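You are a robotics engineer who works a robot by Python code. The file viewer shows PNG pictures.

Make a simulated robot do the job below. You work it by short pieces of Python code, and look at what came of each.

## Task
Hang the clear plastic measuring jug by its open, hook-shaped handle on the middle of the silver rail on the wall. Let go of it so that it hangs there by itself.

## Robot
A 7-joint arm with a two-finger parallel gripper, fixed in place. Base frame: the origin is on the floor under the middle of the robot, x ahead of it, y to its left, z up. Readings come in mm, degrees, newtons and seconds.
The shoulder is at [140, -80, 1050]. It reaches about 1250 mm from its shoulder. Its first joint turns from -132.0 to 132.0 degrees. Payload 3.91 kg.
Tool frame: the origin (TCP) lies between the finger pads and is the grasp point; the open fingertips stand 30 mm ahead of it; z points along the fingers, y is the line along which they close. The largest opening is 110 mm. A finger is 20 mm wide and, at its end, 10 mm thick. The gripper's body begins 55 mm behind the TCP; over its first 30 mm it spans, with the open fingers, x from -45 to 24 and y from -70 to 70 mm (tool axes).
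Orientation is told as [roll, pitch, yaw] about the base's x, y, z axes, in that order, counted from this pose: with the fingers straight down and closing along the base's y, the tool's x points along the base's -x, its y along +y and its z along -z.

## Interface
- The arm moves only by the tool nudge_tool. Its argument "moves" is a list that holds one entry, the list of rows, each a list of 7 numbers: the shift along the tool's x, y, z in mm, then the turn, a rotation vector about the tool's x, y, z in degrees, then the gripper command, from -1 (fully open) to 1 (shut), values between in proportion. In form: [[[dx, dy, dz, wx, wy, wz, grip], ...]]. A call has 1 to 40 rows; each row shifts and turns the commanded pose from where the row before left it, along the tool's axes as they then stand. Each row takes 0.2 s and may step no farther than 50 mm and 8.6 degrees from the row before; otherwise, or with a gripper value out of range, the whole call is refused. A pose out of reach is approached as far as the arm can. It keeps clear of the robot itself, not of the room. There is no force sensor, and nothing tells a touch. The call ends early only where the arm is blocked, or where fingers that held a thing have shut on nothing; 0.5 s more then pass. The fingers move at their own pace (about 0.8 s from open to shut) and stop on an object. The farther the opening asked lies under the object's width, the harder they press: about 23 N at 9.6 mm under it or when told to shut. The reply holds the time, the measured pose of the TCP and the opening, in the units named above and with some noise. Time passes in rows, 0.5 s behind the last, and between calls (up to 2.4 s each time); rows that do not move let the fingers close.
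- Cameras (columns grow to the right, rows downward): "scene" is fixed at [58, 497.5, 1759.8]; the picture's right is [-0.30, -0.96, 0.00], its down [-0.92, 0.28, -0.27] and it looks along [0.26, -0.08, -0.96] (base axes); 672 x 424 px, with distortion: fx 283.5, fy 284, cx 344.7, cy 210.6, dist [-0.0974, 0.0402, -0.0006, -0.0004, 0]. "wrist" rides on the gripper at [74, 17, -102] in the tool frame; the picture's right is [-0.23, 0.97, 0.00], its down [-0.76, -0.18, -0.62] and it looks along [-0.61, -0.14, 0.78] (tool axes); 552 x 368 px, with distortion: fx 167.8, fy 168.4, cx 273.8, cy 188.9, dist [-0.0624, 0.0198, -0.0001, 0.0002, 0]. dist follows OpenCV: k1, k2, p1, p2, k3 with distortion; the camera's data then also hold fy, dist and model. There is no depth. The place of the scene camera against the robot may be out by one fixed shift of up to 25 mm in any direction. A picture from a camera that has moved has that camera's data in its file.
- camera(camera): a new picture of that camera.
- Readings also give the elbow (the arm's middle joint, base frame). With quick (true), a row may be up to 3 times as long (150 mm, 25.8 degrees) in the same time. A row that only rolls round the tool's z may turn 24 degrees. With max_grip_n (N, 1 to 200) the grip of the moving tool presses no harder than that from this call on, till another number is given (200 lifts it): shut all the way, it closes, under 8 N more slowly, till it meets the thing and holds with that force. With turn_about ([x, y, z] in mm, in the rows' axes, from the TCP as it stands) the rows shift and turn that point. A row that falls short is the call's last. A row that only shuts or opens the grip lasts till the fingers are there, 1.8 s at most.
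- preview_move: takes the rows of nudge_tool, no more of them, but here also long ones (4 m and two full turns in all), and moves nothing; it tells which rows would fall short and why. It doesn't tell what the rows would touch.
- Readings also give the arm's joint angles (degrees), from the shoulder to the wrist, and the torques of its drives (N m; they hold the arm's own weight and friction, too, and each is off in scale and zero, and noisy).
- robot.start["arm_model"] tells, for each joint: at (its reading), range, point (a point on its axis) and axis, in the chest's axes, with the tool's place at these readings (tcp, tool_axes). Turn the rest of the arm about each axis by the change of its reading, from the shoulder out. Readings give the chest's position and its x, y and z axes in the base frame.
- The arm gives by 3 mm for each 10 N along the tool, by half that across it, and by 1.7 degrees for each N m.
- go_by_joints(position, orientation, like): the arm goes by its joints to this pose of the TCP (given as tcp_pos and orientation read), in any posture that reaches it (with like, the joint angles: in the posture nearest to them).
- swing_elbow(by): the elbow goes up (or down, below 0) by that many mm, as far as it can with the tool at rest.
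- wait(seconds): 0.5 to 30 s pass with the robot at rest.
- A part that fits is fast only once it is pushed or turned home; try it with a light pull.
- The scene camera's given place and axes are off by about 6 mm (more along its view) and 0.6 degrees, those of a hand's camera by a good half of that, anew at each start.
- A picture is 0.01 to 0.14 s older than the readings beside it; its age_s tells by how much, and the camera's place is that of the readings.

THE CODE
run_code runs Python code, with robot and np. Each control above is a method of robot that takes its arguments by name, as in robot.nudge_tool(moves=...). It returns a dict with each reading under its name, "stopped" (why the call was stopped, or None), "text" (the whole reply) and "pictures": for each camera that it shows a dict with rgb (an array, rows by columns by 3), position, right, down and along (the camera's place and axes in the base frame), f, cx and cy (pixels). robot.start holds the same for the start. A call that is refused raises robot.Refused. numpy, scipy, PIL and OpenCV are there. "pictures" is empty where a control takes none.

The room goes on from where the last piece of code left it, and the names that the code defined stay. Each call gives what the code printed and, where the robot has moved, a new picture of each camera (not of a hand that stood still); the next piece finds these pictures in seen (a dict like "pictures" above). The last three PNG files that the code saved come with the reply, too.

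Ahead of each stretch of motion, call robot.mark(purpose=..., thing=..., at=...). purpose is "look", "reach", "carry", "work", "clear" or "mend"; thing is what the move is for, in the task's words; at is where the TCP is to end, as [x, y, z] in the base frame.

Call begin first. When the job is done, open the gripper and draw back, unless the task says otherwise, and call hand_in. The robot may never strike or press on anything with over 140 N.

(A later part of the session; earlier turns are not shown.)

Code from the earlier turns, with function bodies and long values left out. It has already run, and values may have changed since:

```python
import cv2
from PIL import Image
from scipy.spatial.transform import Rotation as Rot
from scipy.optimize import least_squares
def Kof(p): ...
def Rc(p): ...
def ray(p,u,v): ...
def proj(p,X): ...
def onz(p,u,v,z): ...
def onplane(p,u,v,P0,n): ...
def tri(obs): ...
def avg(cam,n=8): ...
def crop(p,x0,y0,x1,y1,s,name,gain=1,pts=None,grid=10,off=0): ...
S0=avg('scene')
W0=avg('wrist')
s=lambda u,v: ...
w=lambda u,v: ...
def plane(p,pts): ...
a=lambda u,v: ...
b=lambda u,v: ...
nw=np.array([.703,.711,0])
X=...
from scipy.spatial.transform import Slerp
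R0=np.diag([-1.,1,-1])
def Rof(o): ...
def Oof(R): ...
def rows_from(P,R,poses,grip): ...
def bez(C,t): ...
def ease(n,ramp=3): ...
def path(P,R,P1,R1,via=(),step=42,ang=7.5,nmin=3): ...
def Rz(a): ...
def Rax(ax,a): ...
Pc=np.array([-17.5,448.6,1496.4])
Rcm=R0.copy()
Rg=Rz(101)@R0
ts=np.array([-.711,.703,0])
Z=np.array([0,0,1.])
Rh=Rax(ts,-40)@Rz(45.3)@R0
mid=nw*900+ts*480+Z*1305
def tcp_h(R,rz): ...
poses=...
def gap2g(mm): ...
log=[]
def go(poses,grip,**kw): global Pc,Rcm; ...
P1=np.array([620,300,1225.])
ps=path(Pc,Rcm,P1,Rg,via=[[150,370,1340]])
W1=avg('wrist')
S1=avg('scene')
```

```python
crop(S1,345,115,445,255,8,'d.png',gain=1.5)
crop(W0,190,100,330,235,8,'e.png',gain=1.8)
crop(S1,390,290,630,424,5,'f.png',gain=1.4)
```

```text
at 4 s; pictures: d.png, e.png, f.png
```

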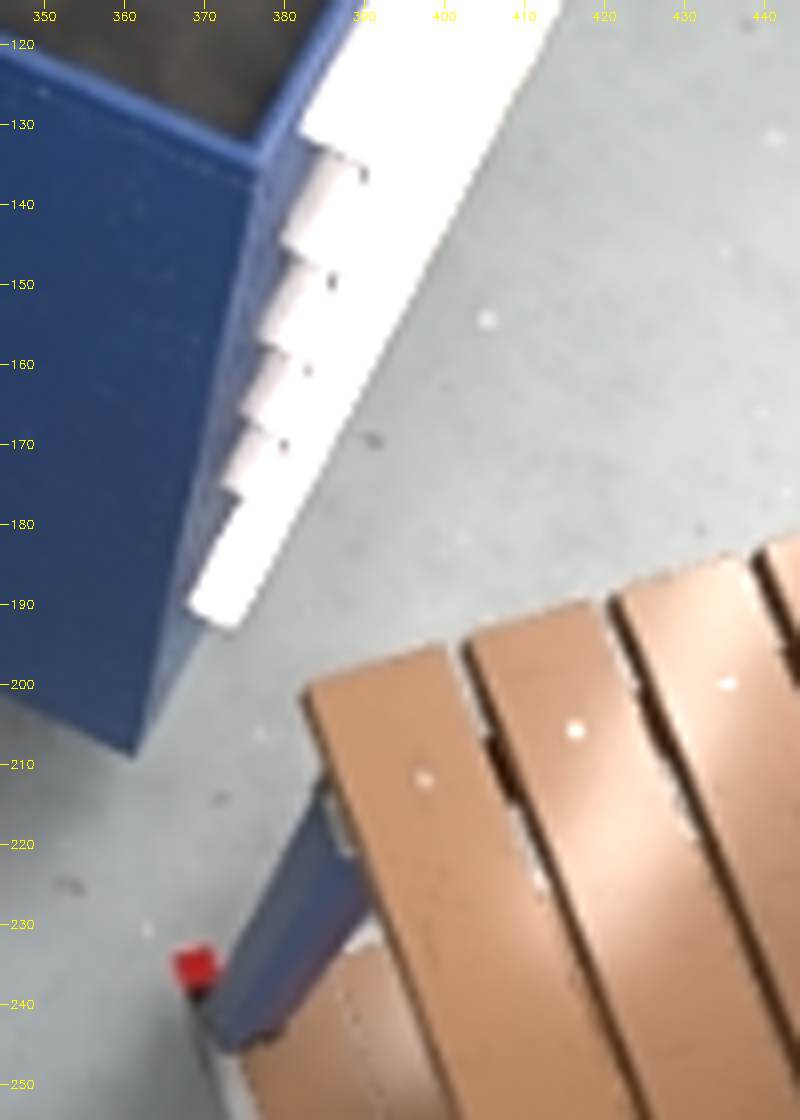

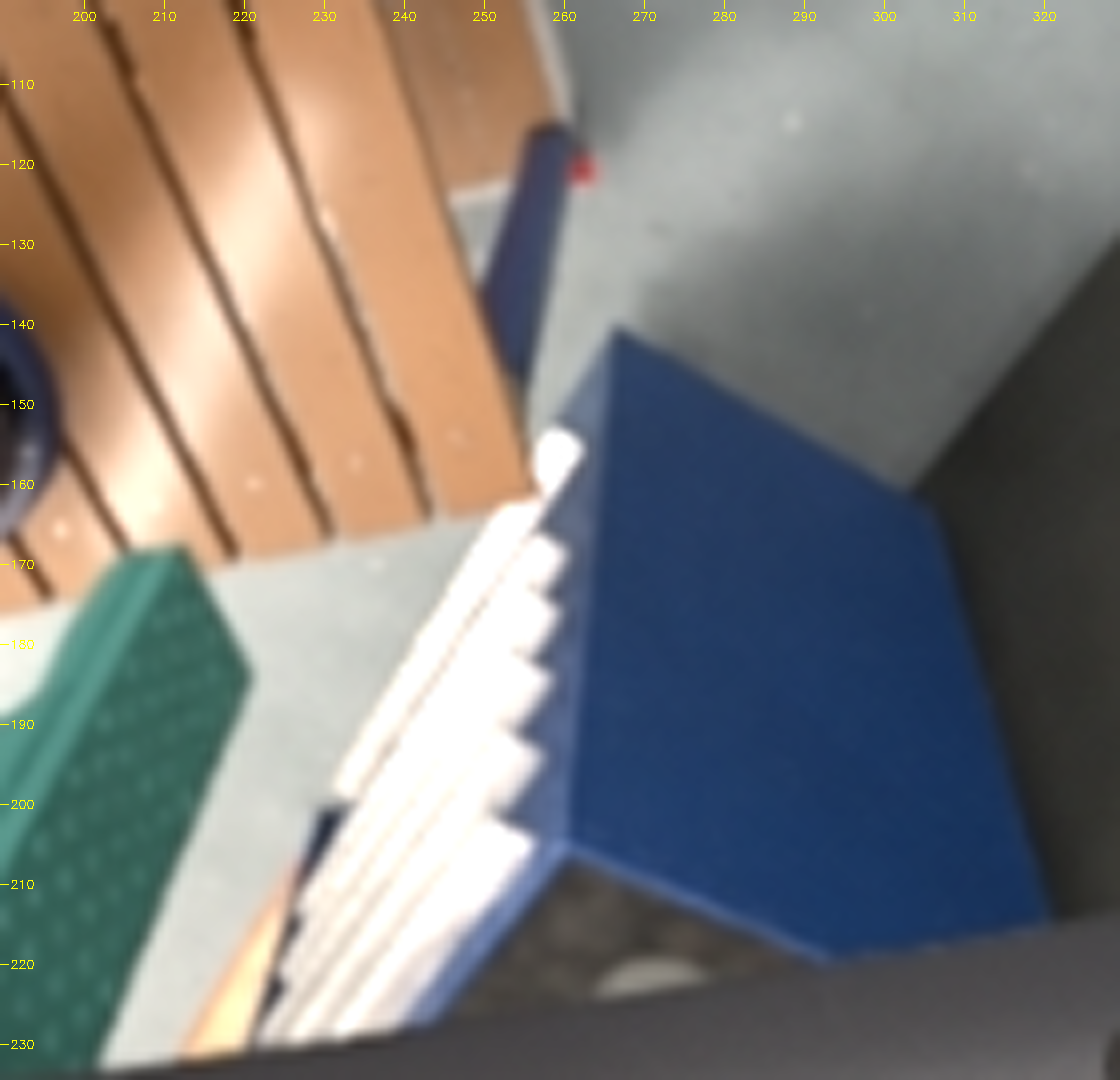

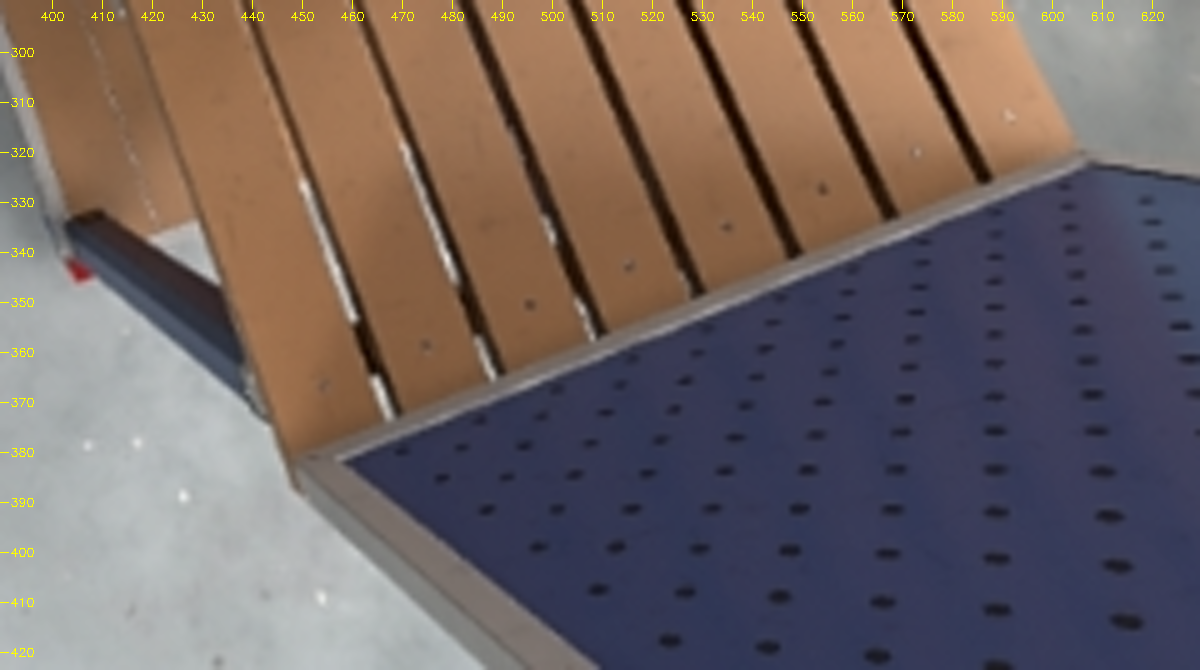

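```python
print('pillar',onz(W1,464.5,216,0),onz(W1,499,202,0))
from scipy import ndimage as ndi
def ortho(p,x0,x1,y0,y1,z,res):
    xs=np.arange(x0,x1,res);ys=np.arange(y0,y1,res);X,Y=np.meshgrid(xs,ys)
    P=np.stack([X.ravel(),Y.ravel(),np.full(X.size,z)],1)
    uv=proj(p,P).astype(np.float32)
    return cv2.remap(p['rgb'].astype(np.float32),uv[:,0].reshape(X.shape),uv[:,1].reshape(X.shape),cv2.INTER_CUBIC)
ims=[]
for p in(S1,W0,W1):
    o=ortho(p,-800,700,200,1500,0,2.5).mean(2);o=o-ndi.gaussian_filter(o,10);ims.append(np.clip(128+o*10,0,255))
Image.fromarray(np.hstack(ims).astype(np.uint8)).save('a.png')
def specks(p,th=2.0):
    g=p['rgb'].mean(2);d=ndi.gaussian_filter(g,.8)-ndi.gaussian_filter(g,2.5)
    m=ndi.median_filter(g,7);flat=(ndi.maximum_filter(m,11)-ndi.minimum_filter(m,11))<10
    out=[]
    for sg in(1,-1):
        e=d*sg;pk=(e==ndi.maximum_filter(e,5))&(e>th)&flat
        for v,u in zip(*np.nonzero(pk)):
            if min(u,v)<3 or u>g.shape[1]-4 or v>g.shape[0]-4: continue
            c=p['rgb'][v,u]
            if abs(c[0]-c[2])>14 or c.mean()<65: continue
            du=(e[v,u+1]-e[v,u-1])/2/(2*e[v,u]-e[v,u+1]-e[v,u-1]);dv=(e[v+1,u]-e[v-1,u])/2/(2*e[v,u]-e[v+1,u]-e[v-1,u])
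            out.append((u+du,v+dv,sg*e[v,u],*onz(p,u+du,v+dv,0)[:2]))
    return np.array(out)
sp={k:specks(p) for k,p in dict(S=S1,W0=W0,W1=W1).items()}
for k in('W0','W1'):
    print(k,len(sp[k]),len(sp['S']))
    for q in sp[k]:
        c=sp['S'][sp['S'][:,2]*q[2]>0];d=np.linalg.norm(c[:,3:]-q[3:],axis=1);j=d.argmin()
        if d[j]<45: print(q.round(1),c[j,:3].round(1),(c[j,3:]-q[3:]).round(0))
```

```text
pillar [-1664.741  1795.959     0.   ] [-1881.859  1568.926     0.   ]
W0 22 322
[ 362.5    5.1    3.6 -243.4 1106.7] [258.9 373.1   7.4] [-2. -1.]
[ 344.     6.8    3.  -263.4  986.7] [279.3 370.2   5.1] [0. 2.]
[ 403.2    8.8    5.5 -161.4 1374.3] [211.  371.9  10.6] [-2.  0.]
[ 280.1   13.7    3.8 -328.2  561.7] [353.5 359.1   7.6] [-1.  2.]
[ 366.    16.6    2.3 -182.1 1135.8] [251.8 363.1   4.7] [ 0. -3.]
[ 285.8   29.8    5.1 -239.   584.5] [345.3 345.   10.2] [-2.  2.]
[ 339.9   33.1    4.8 -135.5  961.3] [278.1 346.6  10.6] [-1.  2.]
[ 360.8   72.8    5.4  145.8 1125.8] [240.5 307.   10.9] [-2.  1.]
[269.8  86.1   5.1  78.8 388.4] [360.4 281.6   9.2] [-1.  3.]
[ 347.1   86.     2.2  218.8 1019.1] [254.6 289.8   4.2] [-1.  2.]
[ 345.6   30.8   -6.7 -139.4 1001.2] [272.1 349.4 -14. ] [-3. -0.]
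[ 371.3   35.7   -3.   -71.8 1184.4] [238.8 346.9  -5.9] [-3.  2.]
[ 334.5   39.6   -2.3 -107.6  922. ] [284.3 339.9  -2.7] [-4. -3.]
[ 266.9   40.9   -2.4 -210.3  438.5] [367.8 331.8  -2.5] [-0.  0.]
[ 282.    46.6   -2.8 -152.6  539.3] [348.8 327.3  -6.5] [-1. -2.]
[ 277.9   50.1   -4.4 -139.4  505. ] [353.1 323.7  -8. ] [-2.  2.]
[323.1  54.4  -2.  -38.  835.1] [294.7 323.2  -2.1] [-0.  1.]
W1 58 322
[ 378.1   97.4    2.1 -127.   467.7] [352.3 318.    3.1] [18. 35.]
[ 411.1  100.4    2.1 -381.   492.1] [367.3 372.1   3.2] [-38.  18.]
[ 401.6  109.3    2.8 -335.8  552.4] [353.5 359.1   7.6] [ 7. 12.]
[362.7 124.    2.6 -66.3 656.8] [321.7 322.    2.1] [-11.  25.]
[358.1 127.3   3.3 -35.9 682.5] [321.7 322.    2.1] [-42.  -1.]
[ 400.8  147.9    2.8 -463.4  869. ] [306.6 400.3   9.2] [ 3. 12.]
[ 361.9  157.2    3.5 -141.2  951.5] [278.1 346.6  10.6] [ 4. 11.]
[ 433.1   95.1   -3.1 -526.6  461.1] [378.9 389.1  -2.4] [ 2. 14.]
[ 379.1  101.3   -4.4 -143.3  493.7] [353.1 323.7  -8. ] [ 2. 14.]
[ 438.4  104.1   -2.5 -600.1  522.5] [372.5 405.   -2. ] [ 8. 13.]
[ 379.4  106.1   -2.8 -156.2  526.8] [348.8 327.3  -6.5] [ 3. 11.]
[370.1 107.6  -2.  -89.1 536.2] [342.7 317.2  -4. ] [ 1. 19.]
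[ 390.1  108.9   -4.  -245.2  547.8] [348.7 344.2  -2.8] [ 2. 18.]
[ 435.8  114.3   -2.4 -621.7  594.4] [361.9 414.   -3.3] [ 4. 12.]
[ 372.5  114.8   -2.6 -123.1  588.7] [337.1 326.8  -2.1] [-7. 14.]
[ 381.1  119.3   -2.1 -202.1  623.1] [329.8 338.6  -2.1] [22. 39.]
[ 376.7  124.3   -2.4 -179.6  661.5] [329.8 338.6  -2.1] [-1.  1.]
[ 404.7  129.    -2.6 -425.8  703.8] [332.1 384.5  -4.2] [ 3. 17.]
[ 390.   131.    -2.9 -308.9  718. ] [324.8 364.1  -2.9] [ 3. 12.]
[ 360.8  160.9   -4.8 -141.9  988. ] [272.1 349.4 -14. ] [-0. 13.]
[ 398.5  160.6   -2.  -495.9  995.4] [287.2 413.4  -4.6] [2. 9.]
[ 387.9  164.8   -2.  -412.  1036.8] [276.5 399.1  -4.5] [6. 6.]
[ 372.5  168.9   -2.  -278.6 1077.2] [263.9 375.9  -2.1] [11.  5.]
[ 348.8  177.8   -2.3  -74.9 1171.9] [238.8 346.9  -5.9] [ 0. 15.]
at 4 s; pictures: a.png
```

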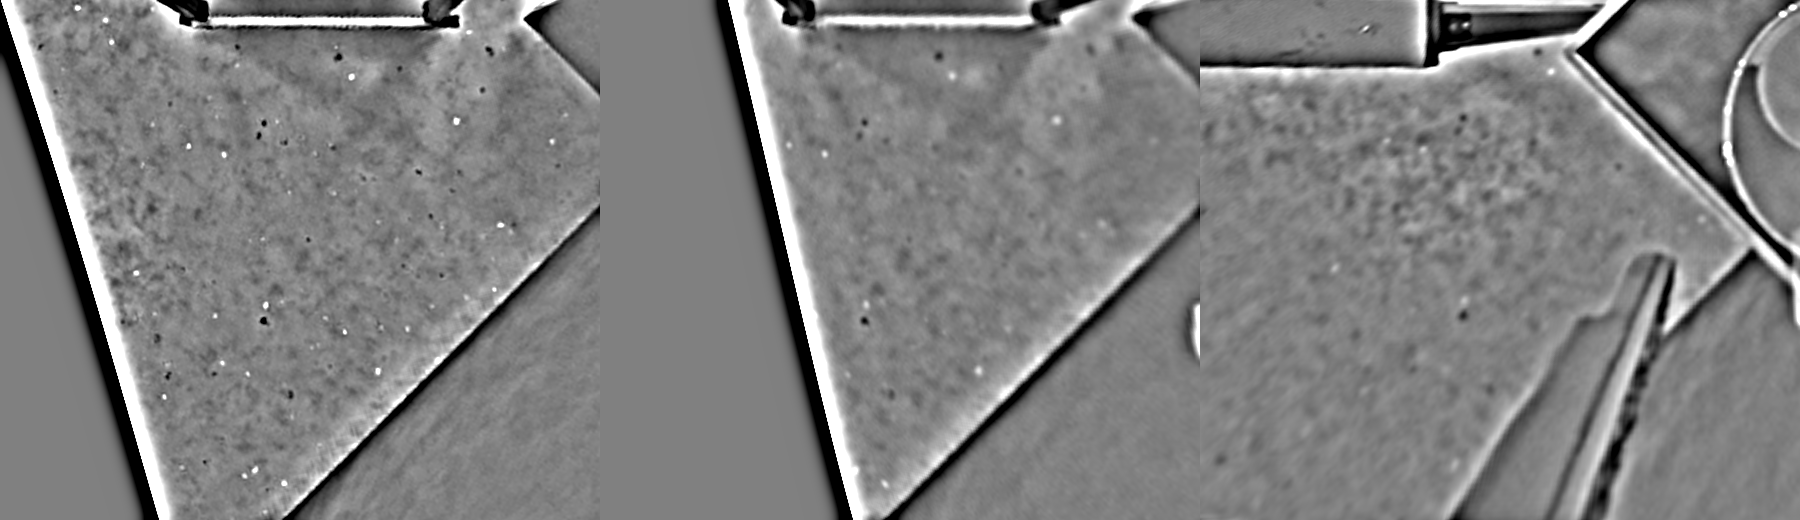

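```python
def cv_(x0,y0,s): return lambda u,v:((u+.5)/s-.5+x0,(v+.5)/s-.5+y0)
views=dict(S=S1,W0=W0,W1=W1)
def corr(k,x):
    p=dict(views[k]);R=Rc(p)
    if k=='S': dp=x[0:3];R2=Rot.from_rotvec(np.radians(x[3:6])).as_matrix()@R
    else:
        dp=R@x[6:9];R2=R@Rot.from_rotvec(np.radians(x[9:12])).as_matrix()
        i=wk.index(k);e=x[12+6*i:18+6*i];dp=dp+e[:3];R2=Rot.from_rotvec(np.radians(e[3:])).as_matrix()@R2
    p['position']=p['position']+dp;p['right'],p['down'],p['along']=R2.T;return p
wk=['W0','W1']
fl=[]
for k,off in(('W0',(-1,1)),('W1',(3,13))):
    for q in sp[k]:
        c=sp['S'][sp['S'][:,2]*q[2]>0];d=np.linalg.norm(c[:,3:]-q[3:]-off,axis=1);j=d.argmin()
        if d[j]<6 and abs(c[j,2])>3.2: fl.append((k,q[:2],c[j,:2]))
sd=cv_(345,115,8);w1c=cv_(280,0,6);w0e=cv_(190,100,8);sf=cv_(390,290,5);sa=cv_(320,0,13);sj=cv_(315,35,13);w1j=cv_(130,20,6)
fl+=[('W1',w1c(441,504),sd(148,929)),('W1',w1c(481,453),sd(70,886))]
pts=[dict(S=sd(425,778),W1=w1c(891,379),W0=w0e(458,436)),
     dict(S=sd(575,729),W0=w0e(355,462)),dict(S=sd(727,683),W0=w0e(253,483)),
     dict(S=sd(259,160),W1=w1c(414,453),W0=w0e(563,845)),
     dict(S=sd(309,684),W1=w1c(718,488)),dict(S=sd(134,759),W0=w0e(617,322)),dict(S=sd(196,966),W0=w0e(582,169)),
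     dict(S=sf(1009,116),W0=w(237,186))]
Pm=np.array([620.4,299.8,1224.7])
fing=[(Pm+Rg@[0,-25,30],sa(356,561)),(Pm+Rg@[0,35,30],sa(510,762))]
rimW=[w1j(*q) for q in[(378,440),(381,507),(411,598),(453,675),(530,747),(627,791),(712,800),(793,783),(880,730),(930,660),(957,572),(957,487),(935,398),(926,375)]]
rimS=[sj(*q) for q in[(347,203),(285,268),(262,350),(275,425),(400,541),(500,563),(600,559),(657,540),(440,160),(500,150)]]
baseW=[w1j(*q) for q in[(588,395),(623,520),(697,578),(752,589),(840,556),(893,430),(860,322),(735,243),(635,283)]]
baseS=[sj(*q) for q in[(314,760),(350,860),(510,916),(650,860),(694,760),(640,660),(500,616),(380,655)]]
def res(x):
    C={k:corr(k,x) for k in views};n=12+6*len(wk);J=x[n:]
    r=[*x[0:3]/12,*x[3:6]/.5,*x[6:9]/2.5,*x[9:12]/.3]
    for i in range(len(wk)): r+=[*x[12+6*i:15+6*i]/.7,*x[15+6*i:18+6*i]/.1]
    for k,q,c in fl: r+=list((proj(C[k],onz(C['S'],*c,0))[0]-q)/.35)
    for o in pts: r+=list(np.ravel(tri([(C[k],*q) for k,q in o.items()])[1])/.4)
    for X,q in fing: r+=list((proj(C['S'],X)[0]-q)/.6)
    for k,L,z,rad,sg in(('W1',rimW,J[3],J[5],.6),('S',rimS,J[3],J[5],1.5),('W1',baseW,J[2],J[4],1),('S',baseS,J[2],J[4],1.8)):
        r+=[(np.linalg.norm(onz(C[k],*q,z)[:2]-J[:2])-rad)/sg for q in L]
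    return np.array(r)
x0=np.r_[np.zeros(24),700,267,900,1052,53,63]
sol=least_squares(res,x0,loss='soft_l1');x=sol.x
sdv=np.sqrt(np.diag(np.linalg.inv(sol.jac.T@sol.jac)))
print(x[:12],x[12:24],x[24:],sdv[:12],sdv[24:],sep='\n');print(res(x).round(1))
C={k:corr(k,x) for k in views};J=x[24:]
for o in pts: print(tri([(C[k],*q) for k,q in o.items()])[0])
def pol(X): d=X[:2]-J[:2];return np.linalg.norm(d).round(1),np.degrees(np.arctan2(d[1],d[0])).round(1)
print('spout',[pol(onz(C['W1'],*w1j(*q),J[3])) for q in[(470,190),(490,140),(510,113),(530,101),(555,97),(597,110),(650,140),(728,188)]])
print('handle',[pol(onz(C['W1'],*w1j(*q),J[3]-6)) for q in[(717,800),(800,783),(745,880),(815,865)]])
```

```text
[ 5.432 -5.193  1.955 -0.104  0.053 -0.006 -0.894  0.498  0.738 -0.108 -0.143 -0.092]
[-0.037  0.034  0.143 -0.008  0.012  0.018  0.095  0.106 -0.164  0.021 -0.007 -0.02 ]
[ 661.209  274.435  962.908 1103.542   48.954   59.744]
[3.875 2.5   2.268 0.116 0.15  0.191 1.982 1.742 1.742 0.111 0.134 0.173]
[1.958 1.312 3.074 2.208 0.526 0.525]
[   0.5   -0.4    0.2   -0.2    0.1   -0.    -0.4    0.2    0.3   -0.4   -0.5   -0.3   -0.1    0.     0.2   -0.1    0.1    0.2    0.1    0.2   -0.2    0.2
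   -0.1   -0.2   -0.4   -0.2    0.6    0.8    0.3   -0.3    0.3    0.1   -1.3    1.3   -0.    -0.4    0.3   -0.     0.2   -0.2    0.4    0.     0.3    0.2
   -0.4   -0.5    0.9   -0.7   -1.3    0.8    0.2   -0.2   -1.    -0.1    0.2    0.3   -0.5   -0.     0.1    0.7    0.2   -0.6   -0.     2.7    0.9   -0.1
   -0.5    2.     0.8    0.4    1.    -0.7    0.3    0.7 -117.3  -52.5 -160.3   -2.5    0.7    0.7   -0.5    0.1    0.4    0.4    0.5   -0.1    0.4   -0.1
    0.1   -0.     0.1   -0.     0.2   -0.6    0.2    0.2    0.1   -0.3   -0.1   -0.     0.1   -0.2   -0.3    0.1   -0.2    0.1   -0.6    0.2   -0.4    0.1
   -0.5   -0.2   -0.5   -0.2    0.2   -0.5   -0.7    0.3    0.5    0.5   -0.9    0.4    0.1   -0.3   -0.4   -0.3    0.9    0.7    0.4   -0.2   -0.2    0.1
   -0.5   -0.3   -0.5   -0.1    0.1   -0.4   -0.1   -0.2   -0.3   -0.1   -0.     0.4    0.1    0.3    0.4   -0.4   -0.7    0.6    0.4    0.5    0.8   -1.
   -0.9   -0.    -0.2   -1.    -0.8]
[252.75  242.873 840.026]
[256.13  171.785 835.079]
[256.692  99.24  831.198]
[485.42  252.712 969.407]
[307.258 277.475 842.287]
[480.84 255.72 123.43]
[332.154 248.53   28.215]
[-254.316 -249.35   839.345]
spout [(np.float64(65.6), np.float64(-65.8)), (np.float64(69.8), np.float64(-72.0)), (np.float64(71.8), np.float64(-76.1)), (np.float64(72.3), np.float64(-79.3)), (np.float64(71.9), np.float64(-82.7)), (np.float64(69.3), np.float64(-88.0)), (np.float64(65.2), np.float64(-95.2)), (np.float64(60.7), np.float64(-107.8))]
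handle [(np.float64(62.5), np.float64(90.7)), (np.float64(62.7), np.float64(110.4)), (np.float64(85.9), np.float64(93.5)), (np.float64(85.4), np.float64(106.3))]
at 4 s; pictures: none, as the robot has not moved
```

```python
fl=fl[:-2]
sol=least_squares(res,x,loss='soft_l1');x=sol.x;C={k:corr(k,x) for k in views};J=x[24:];print(x[:12],J)
haz=100.3
hd=Rz(haz)@[1,0,0];sdv_=Rz(haz+90)@[1,0,0];Jb=np.array([J[0],J[1],J[2]])
def rect(p,O,e1,e2,r0,r1,z0,z1,s,gain=3,off=20):
    rs=np.arange(r0,r1,1/s);zs=np.arange(z1,z0,-1/s);A,B=np.meshgrid(rs,zs)
    uv=proj(p,O+A.reshape(-1,1)*e1+B.reshape(-1,1)*e2).astype(np.float32)
    im=cv2.remap(p['rgb'].astype(np.float32),uv[:,0].reshape(A.shape),uv[:,1].reshape(A.shape),cv2.INTER_CUBIC)
    im=np.clip((im-off)*gain,0,255).astype(np.uint8)
    for r_ in range(int(np.ceil(r0/10))*10,r1,10):
        for z_ in range(int(np.ceil(z0/10))*10,z1,10): cv2.circle(im,(int((r_-r0)*s),int((z1-z_)*s)),1,(255,255,0),-1)
        cv2.putText(im,str(r_),(int((r_-r0)*s)-8,12),0,.4,(255,255,0),1)
    for z_ in range(int(np.ceil(z0/10))*10,z1,10): cv2.putText(im,str(z_),(2,int((z1-z_)*s)+4),0,.4,(255,255,0),1)
    return im
Sx=dict(C['S']);Sx['rgb']=(S0['rgb']+S1['rgb'])/2
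Image.fromarray(np.hstack([rect(Sx,Jb+sdv_*o,hd,Z,30,120,-10,170,6) for o in(10,0,-10)])).save('a.png')
print('tip',[ (X:=tri([(C['S'],*sj(178,835)),(C['W1'],*w1j(808,742))]))[1],pol(X[0]),X[0][2]-J[2]])
for z in(20,30,40,50): print(z,pol(onz(C['W1'],*w1j(806,727),J[2]+z)),pol(onz(C['S'],*sj(178,835),J[2]+z)))
crop(W1,240,130,285,175,22,'b.png',gain=3.5,off=35,grid=5)
```

```text
[ 5.216 -4.545  1.206 -0.173  0.005 -0.011 -0.054  0.638  1.108 -0.143 -0.169 -0.162] [ 660.331  274.656  964.907 1104.684   48.718   59.46 ]
tip [[array([-0.314, -0.199]), array([ 0.328, -0.464])], (np.float64(94.1), np.float64(100.2)), np.float64(28.089995103762362)]
20 (np.float64(92.7), np.float64(99.3)) (np.float64(91.3), np.float64(97.3))
30 (np.float64(88.7), np.float64(100.3)) (np.float64(94.2), np.float64(101.8))
40 (np.float64(84.8), np.float64(101.3)) (np.float64(97.6), np.float64(105.9))
50 (np.float64(80.9), np.float64(102.5)) (np.float64(101.5), np.float64(109.8))
at 4 s; pictures: a.png, b.png
```

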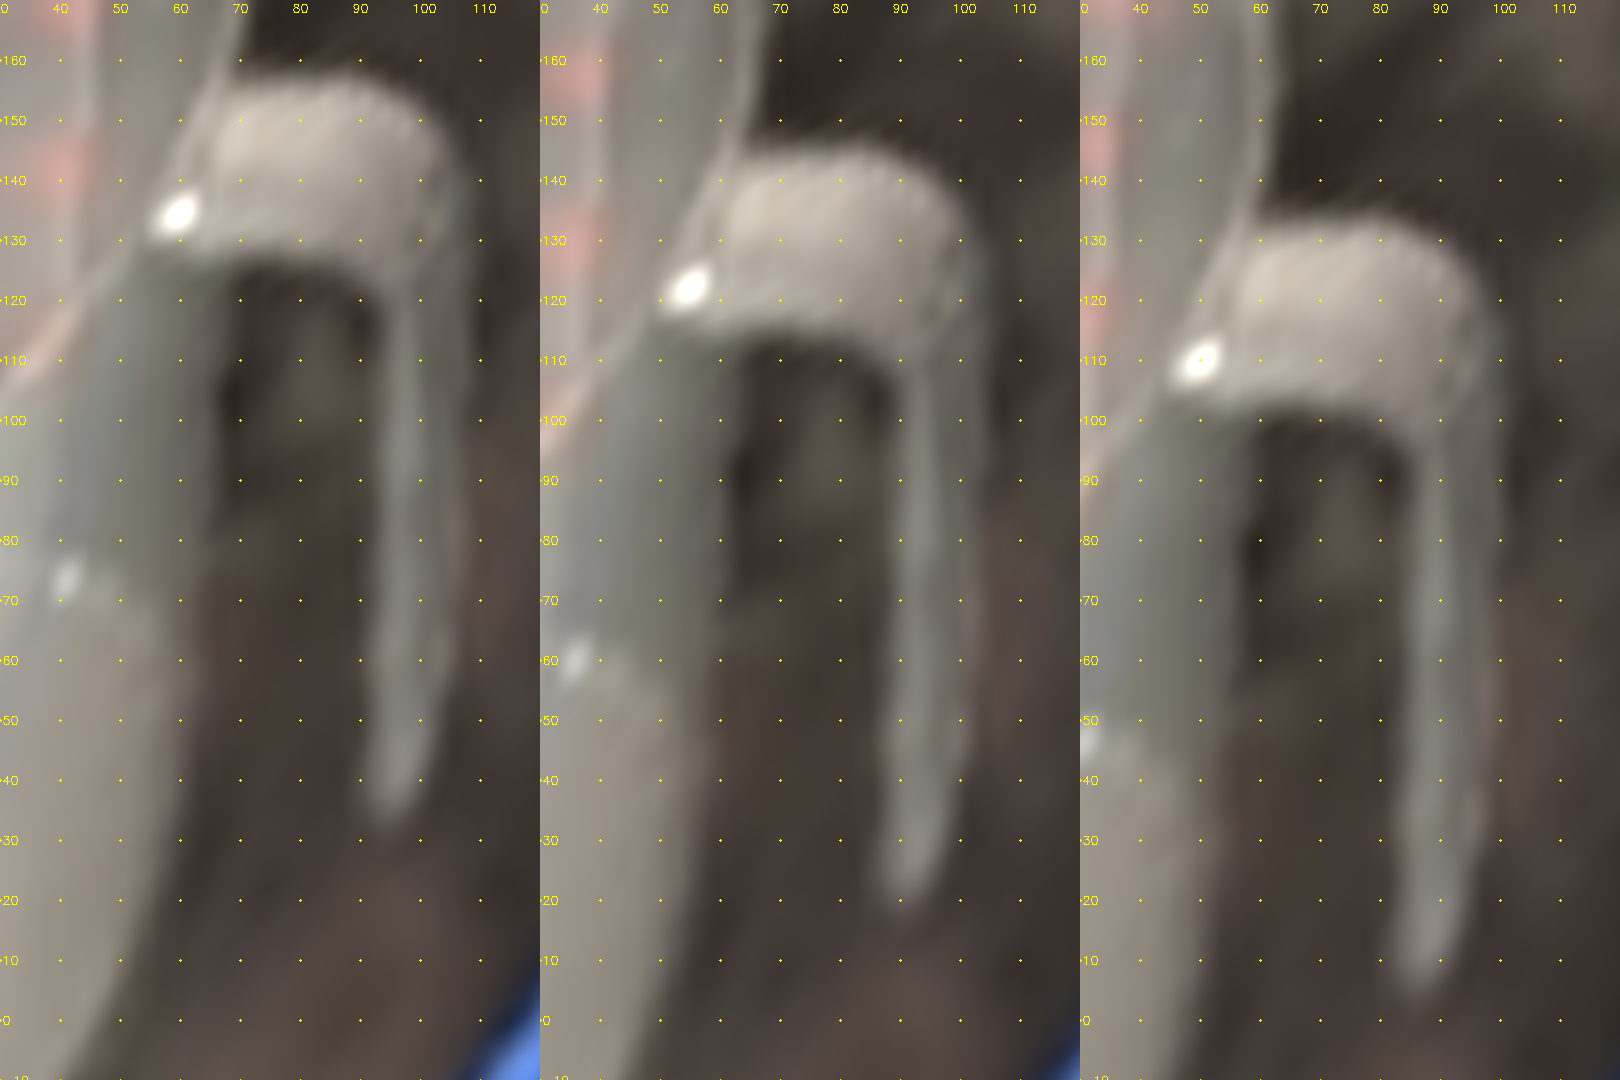

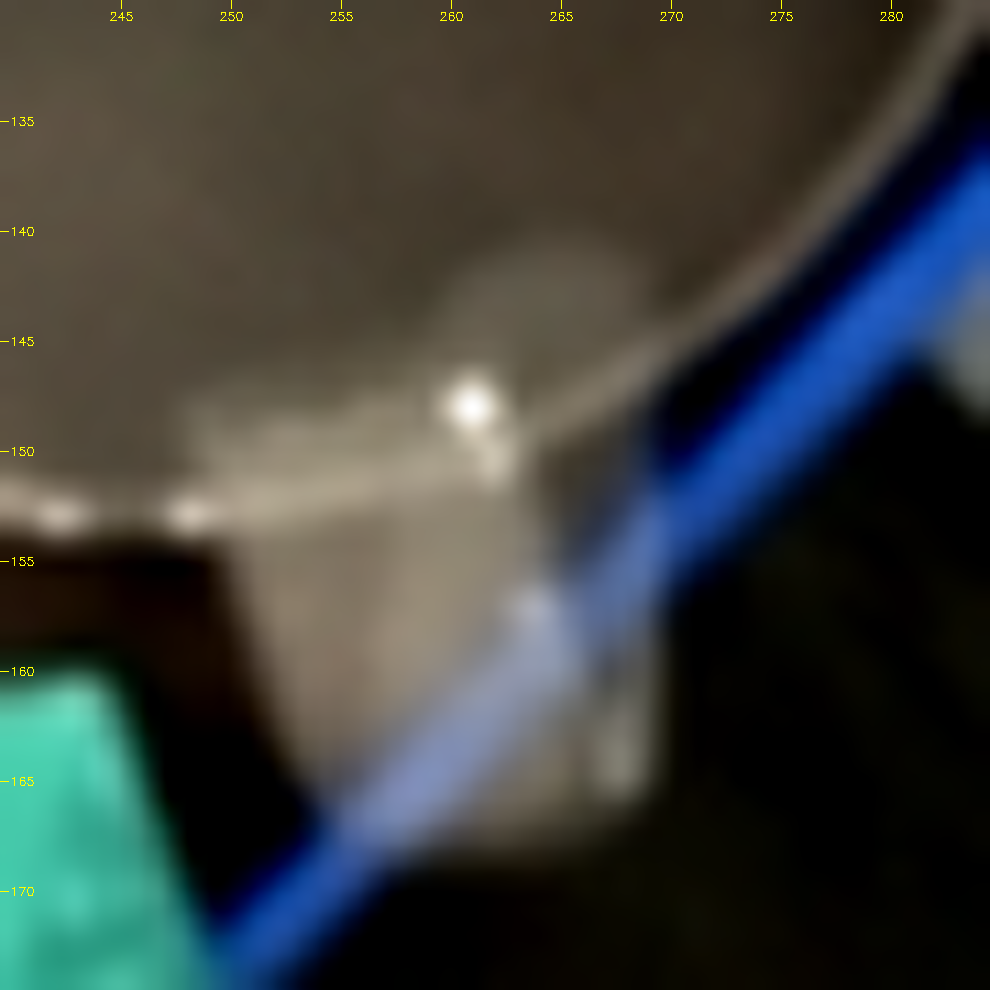

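```python
gd=Rz(haz-90)@[1,0,0]
Rgr=Rax(hd,4.4)@Rz(haz)@R0
print(Rgr[:,2]@gd)
Pg=np.array([J[0],J[1],J[3]-14])+gd*58.4
zt=Rgr[:,2]
ps=path(Pc,Rcm,Pg,Rgr,via=[Pg-zt*125,Pg-zt*100,Pg-zt*70],step=28)
# finish the turn before the fingers reach the rim
sl=Slerp([0,1],Rot.from_matrix([Rcm,Rgr]));ps=[(p,sl(min(1,(i+1)/5)).as_matrix()) for i,(p,_) in enumerate(ps)]
for p,_ in ps: print(Rgr.T@(p-Pg))
assert Rgr[:,2]@gd<0
robot.mark(purpose='reach',thing='clear plastic measuring jug',at=Pg.tolist())
r=go(ps,gap2g(44))
W2=avg('wrist');S2=avg('scene')
crop(W2,180,80,460,260,5,'a.png',gain=2.2,off=10)
crop(S2,300,0,400,120,9,'b.png',gain=2.2,off=10)
```

```text
-0.07671902812681863
[ -30.213   97.346 -126.603]
[ -25.52    82.224 -125.926]
[ -18.096   58.307 -123.47 ]
[ -10.043   32.359 -117.053]
[  -3.295   10.616 -101.494]
[ -0.544   1.754 -75.445]
[ -0.052   0.168 -47.543]
[ -0.002   0.006 -22.374]
[-0.     0.    -6.527]
[0. 0. 0.]
clock: 7.1
tcp_pos: [719.1, 283.8, 1090.4]
orientation: [4.5, -0.2, 100.3]
finger_gap: 44.8
joint angles: [-57.0, 26.6, -33.3, 99.6, 17.5, 63.1, -83.0]
joint torques: [-0.11, -35.28, -2.77, -13.71, -0.17, 0.81, 0.03]
elbow: [306.5, 139.8, 1515.2]
joints allow a turn about the tool's z of: [290.0, -100.0]
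chest position: [138.7, 0.1, 1049.4]
chest axes: [[1.0, -0.0002, -0.0001], [0.0002, 1.0, 0.0], [0.0001, 0.0, 1.0]]
stopped None cmd [ 717.79   285.098 1090.684] [  4.4   0.  100.3]
at 7 s; pictures: scene, wrist, a.png, b.png
```

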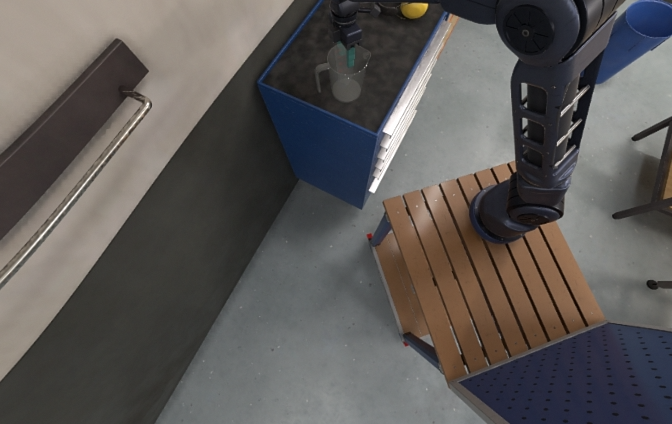

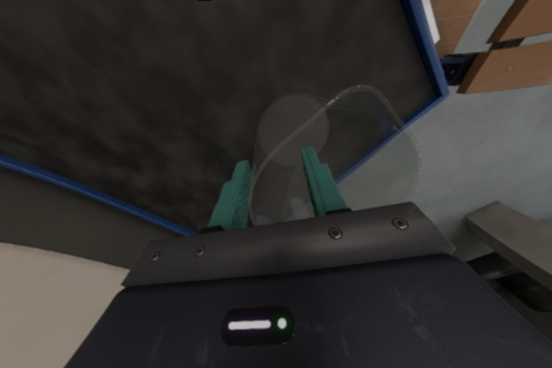

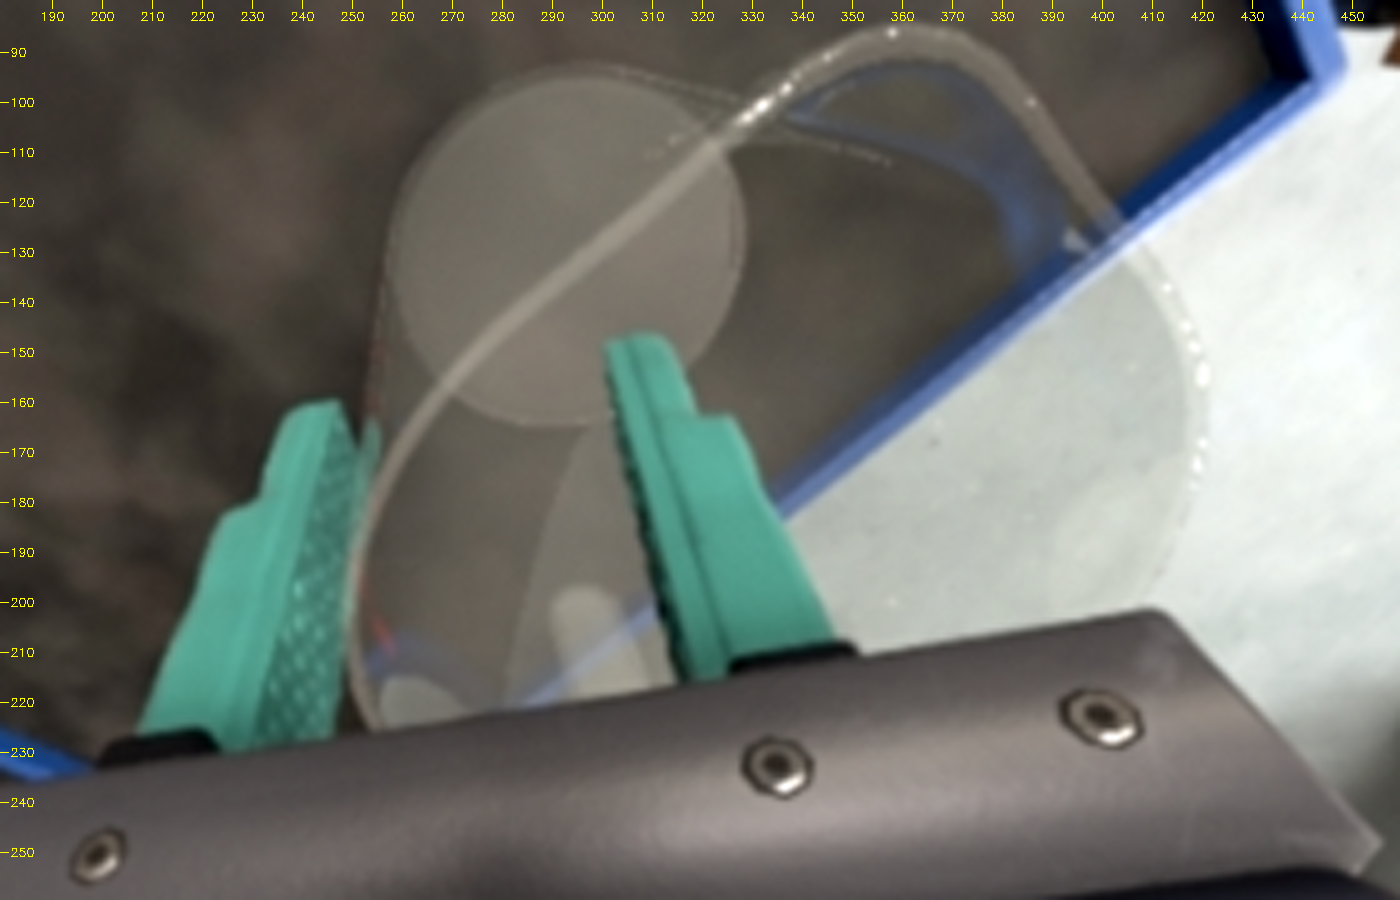

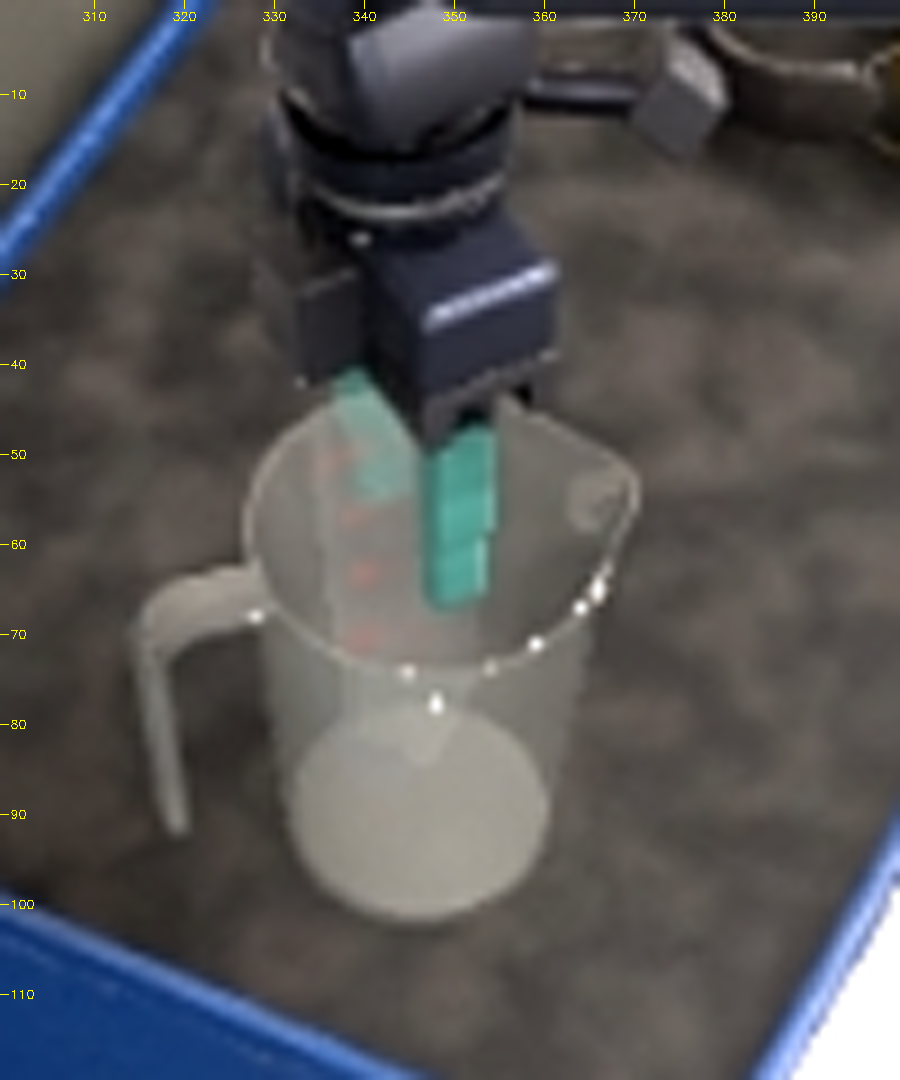

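```python
def wcorr(p):
    p=dict(p);R=Rc(p);p['position']=p['position']+R@x[6:9];p['right'],p['down'],p['along']=(R@Rot.from_rotvec(np.radians(x[9:12])).as_matrix()).T;return p
def scorr(p):
    q=dict(C['S']);q['rgb']=p['rgb'];return q
w2=cv_(180,80,5);s2=cv_(300,0,9)
W2c=wcorr(W2);S2c=scorr(S2)
rimW2=[w2(*q) for q in[(371,722),(353,640),(356,560),(383,485),(430,408),(1203,375),(1198,462),(1182,530),(1157,590),(1190,327)]]
baseW2=[w2(*q) for q in[(388,260),(415,165),(490,98),(590,75),(680,108),(745,230),(720,330),(560,426),(470,400),(410,340)]]
rimS2=[s2(*q) for q in[(247,520),(262,465),(310,415),(270,595),(330,650),(408,671),(490,667),(536,644)]]
baseS2=[s2(*q) for q in[(292,810),(330,885),(420,918),(510,885),(549,808),(510,735),(330,735)]]
def r2(J):
    r=[]
    for p,L,z,rad,sg in((W2c,rimW2,J[3],J[5],.5),(S2c,rimS2,J[3],J[5],1.5),(W2c,baseW2,J[2],J[4],.8),(S2c,baseS2,J[2],J[4],1.8)):
        r+=[(np.linalg.norm(onz(p,*q,z)[:2]-J[:2])-rad)/sg for q in L]
    return np.array(r)
J1=J.copy()
so=least_squares(r2,J1+[22,16,0,0,0,0]);J=so.x;print(J1,J,so.fun.round(1),sep='\n')
print('spout',[pol(onz(W2c,*w2(*q),J[3])) for q in[(600,250),(762,105),(830,60),(892,38),(940,40),(985,60),(1031,103),(1100,200)]])
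X=tri([(S2c,*s2(177,828)),(W2c,*w2(583,598))]);print('tip',X,pol(X[0]),X[0][2]-J[2],pol(onz(W2c,*w2(582,587),J[2]+22)))
print('jug centre in tool',Rgr.T@(np.array([J[0],J[1],J[3]])-Pg))
print(W2['position'],Pg+Rgr@[74,17,-102])
print('cab corner',proj(W2c,tri([(C[k],*q) for k,q in pts[3].items()])[0]),w2(1328,72))
```

```text
[ 660.331  274.656  964.907 1104.684   48.718   59.46 ]
[ 679.419  293.546  963.956 1109.723   49.732   58.902]
[-1.4 -3.  -1.9 -1.5 -0.6  2.3 -0.1 -0.2  0.9  3.1 -0.9 -1.1 -1.2  0.1  2.2  2.6  3.5  2.3  5.2  4.5  1.3 -1.7 -4.2 -4.7 -3.2  0.7  1.4  3.7 -0.5 -2.1 -2.3
 -2.6 -0.8  0.7  0.9]
spout [(np.float64(60.5), np.float64(-64.6)), (np.float64(68.2), np.float64(-80.5)), (np.float64(71.0), np.float64(-85.5)), (np.float64(72.3), np.float64(-89.9)), (np.float64(72.2), np.float64(-93.6)), (np.float64(70.9), np.float64(-97.6)), (np.float64(68.1), np.float64(-102.9)), (np.float64(62.6), np.float64(-114.6))]
tip (array([680.153, 387.846, 993.3  ]), [array([-0.487, -0.383]), array([ 0.719, -0.995])]) (np.float64(94.3), np.float64(89.6)) 29.34393832316971 (np.float64(98.1), np.float64(89.5))
jug centre in tool [-15.173  37.596 -16.202]
[ 722.7  209.3 1192.8] [ 722.043  210.659 1193.687]
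cab corner [[445.547  95.171]] (445.2, 94.0)
at 7 s; pictures: none, as the robot has not moved
```

```python
def jpose(y): return y[:3],Rot.from_rotvec(np.radians([y[3],y[4],0])).as_matrix()
def r3(y,obs,dims=None):
    B,R=jpose(y);H,rb,rr=dims if dims is not None else y[5:8];r=[]
    for p,L,top,sg in obs:
        c=B+R[:,2]*(H if top else 0)
        r+=[(np.linalg.norm(onplane(p,*q,c,R[:,2])-c)-(rr if top else rb))/sg for q in L]
    return np.array(r)
obs=((W2c,rimW2,1,.5),(S2c,rimS2,1,1.5),(W2c,baseW2,0,.8),(S2c,baseS2,0,1.8))
dims=(139.8,48.7,59.5)
so=least_squares(r3,[679,293,965,0,0],args=(obs,dims));print(so.x,so.fun.round(1))
so2=least_squares(r3,[679,293,965,0,0,*dims],args=(obs,));print(so2.x,so2.fun.round(1))
B,R=jpose(so.x);rc=B+R[:,2]*dims[0];print('rim centre',rc,'in tool',Rgr.T@(rc-Pg),'axis',R[:,2])
print([ (Rgr.T@(onplane(W2c,*q,rc,R[:,2])-Pg)).round(1) for q in rimW2[:5]])
W2b=avg('wrist',4)
print(np.abs(W2b['rgb']-W2['rgb']).mean(),np.abs(log[-1]['pictures']['wrist']['rgb']-W2['rgb']).mean() if log[-1]['pictures'] else None)
crop(W2b,180,80,460,260,4,'a.png',gain=2.2,off=10)
if log[-1]['pictures']: crop(log[-1]['pictures']['wrist'],180,80,460,260,4,'b.png',gain=2.2,off=10)
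```

```text
[682.82  292.223 969.559  -0.134  -2.15 ] [ 0.1 -0.9  0.2  0.3  0.7 -0.5 -1.2  0.4  3.1 -0.4 -0.3 -0.4 -0.9 -0.2  0.4 -0.2  0.4 -0.7  2.1  2.6  0.7 -0.9 -2.  -1.   0.  -0.7 -1.9  0.   0.1  1.4  1.9
  0.5 -0.6 -2.6 -2.2]
[682.718 293.366 965.159   0.324  -2.007 144.505  49.194  59.416] [-0.1 -0.9  0.2  0.3  0.6 -0.3 -1.4 -0.1  2.1 -0.2 -0.3 -0.5 -1.1  0.   0.8  0.3  0.7 -0.4  1.8  2.1  0.3 -0.9 -1.5  0.3  1.5  0.1 -1.5 -0.  -0.8 -0.7 -0.4
 -0.9 -0.2 -0.6 -1.3]
rim centre [ 677.576  292.55  1109.26 ] in tool [-14.523  39.545 -15.589] axis [-0.038  0.002  0.999]
[array([-15.2, -19.6, -22.3]), array([  1.1, -17. , -22.2]), array([ 13.8, -12.5, -21.8]), array([ 23.3,  -6.3, -21.1]), array([ 31.3,   1.4, -20.3])]
0.3717275618304978 None
at 7 s; pictures: a.png
```

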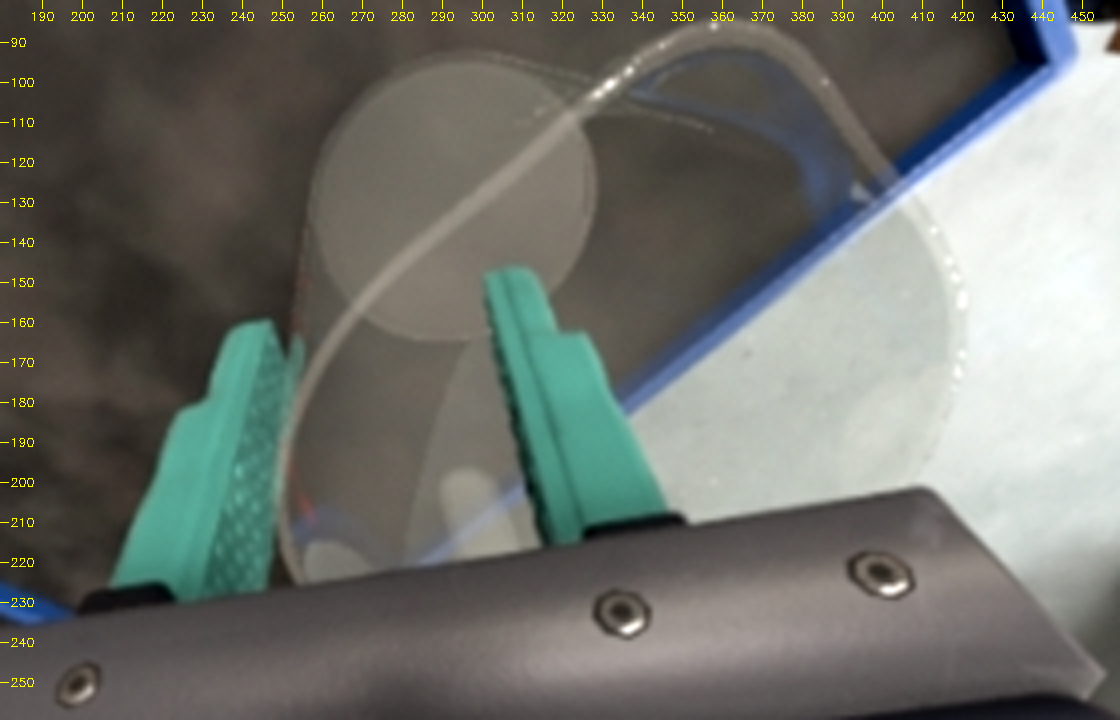

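```python
haz=90.3;hd=Rz(haz)@[1,0,0];gd=Rz(haz-90)@[1,0,0]
Rgr=Rax(hd,4.2)@Rz(haz)@R0
Pg=np.array([682.8,292.8,1092.])+gd*58.3
robot.mark(purpose='mend',thing='clear plastic measuring jug',at=Pg.tolist())
r=go(path(Pc,Rcm,Pg,Rgr,step=8,ang=4),gap2g(44))
W3=avg('wrist');S3=avg('scene')
def jugpts(B,R,H=142,rb=49,rr=59.5):
    # R columns: handle direction, side, axis
    t=np.radians(np.arange(0,360,6));L=[np.c_[rb*np.cos(t),rb*np.sin(t),0*t],np.c_[rr*np.cos(t),rr*np.sin(t),0*t+H]]
    hp=np.array([[60,131],[70,132],[80,131],[90,127],[96,118],[97,100],[97,80],[96,60],[95,40],[94,30]])
    for o in(-10,10):L.append(np.c_[hp[:,0],0*hp[:,0]+o,hp[:,1]])
    L.append([[93,0,24],[-72,0,H]])
    return np.vstack(L)@R.T+B
JP=jugpts(np.array([682.8,292.8,965]),Rz(haz))
crop(W3,180,60,480,260,5,'a.png',gain=2.2,off=10,pts=proj(wcorr(W3),JP))
crop(S3,300,0,400,120,9,'b.png',gain=2.2,off=10,pts=proj(scorr(S3),JP))
```

```text
clock: 8.7
tcp_pos: [740.8, 292.5, 1092.5]
orientation: [4.2, 0.1, 90.3]
finger_gap: 44.1
joint angles: [-56.6, 29.0, -34.5, 96.2, 19.6, 64.6, -74.7]
joint torques: [0.32, -38.91, -4.82, -14.99, -0.18, 0.28, -0.03]
elbow: [325.5, 152.6, 1507.7]
joints allow a turn about the tool's z of: [280.0, -110.0]
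chest position: [138.6, 0.1, 1049.4]
chest axes: [[1.0, -0.0002, 0.0], [0.0002, 1.0, 0.0], [0.0, 0.0, 1.0]]
stopped None cmd [ 741.099  293.105 1092.   ] [ 4.2  0.  90.3]
at 9 s; pictures: scene, wrist, a.png, b.png
```

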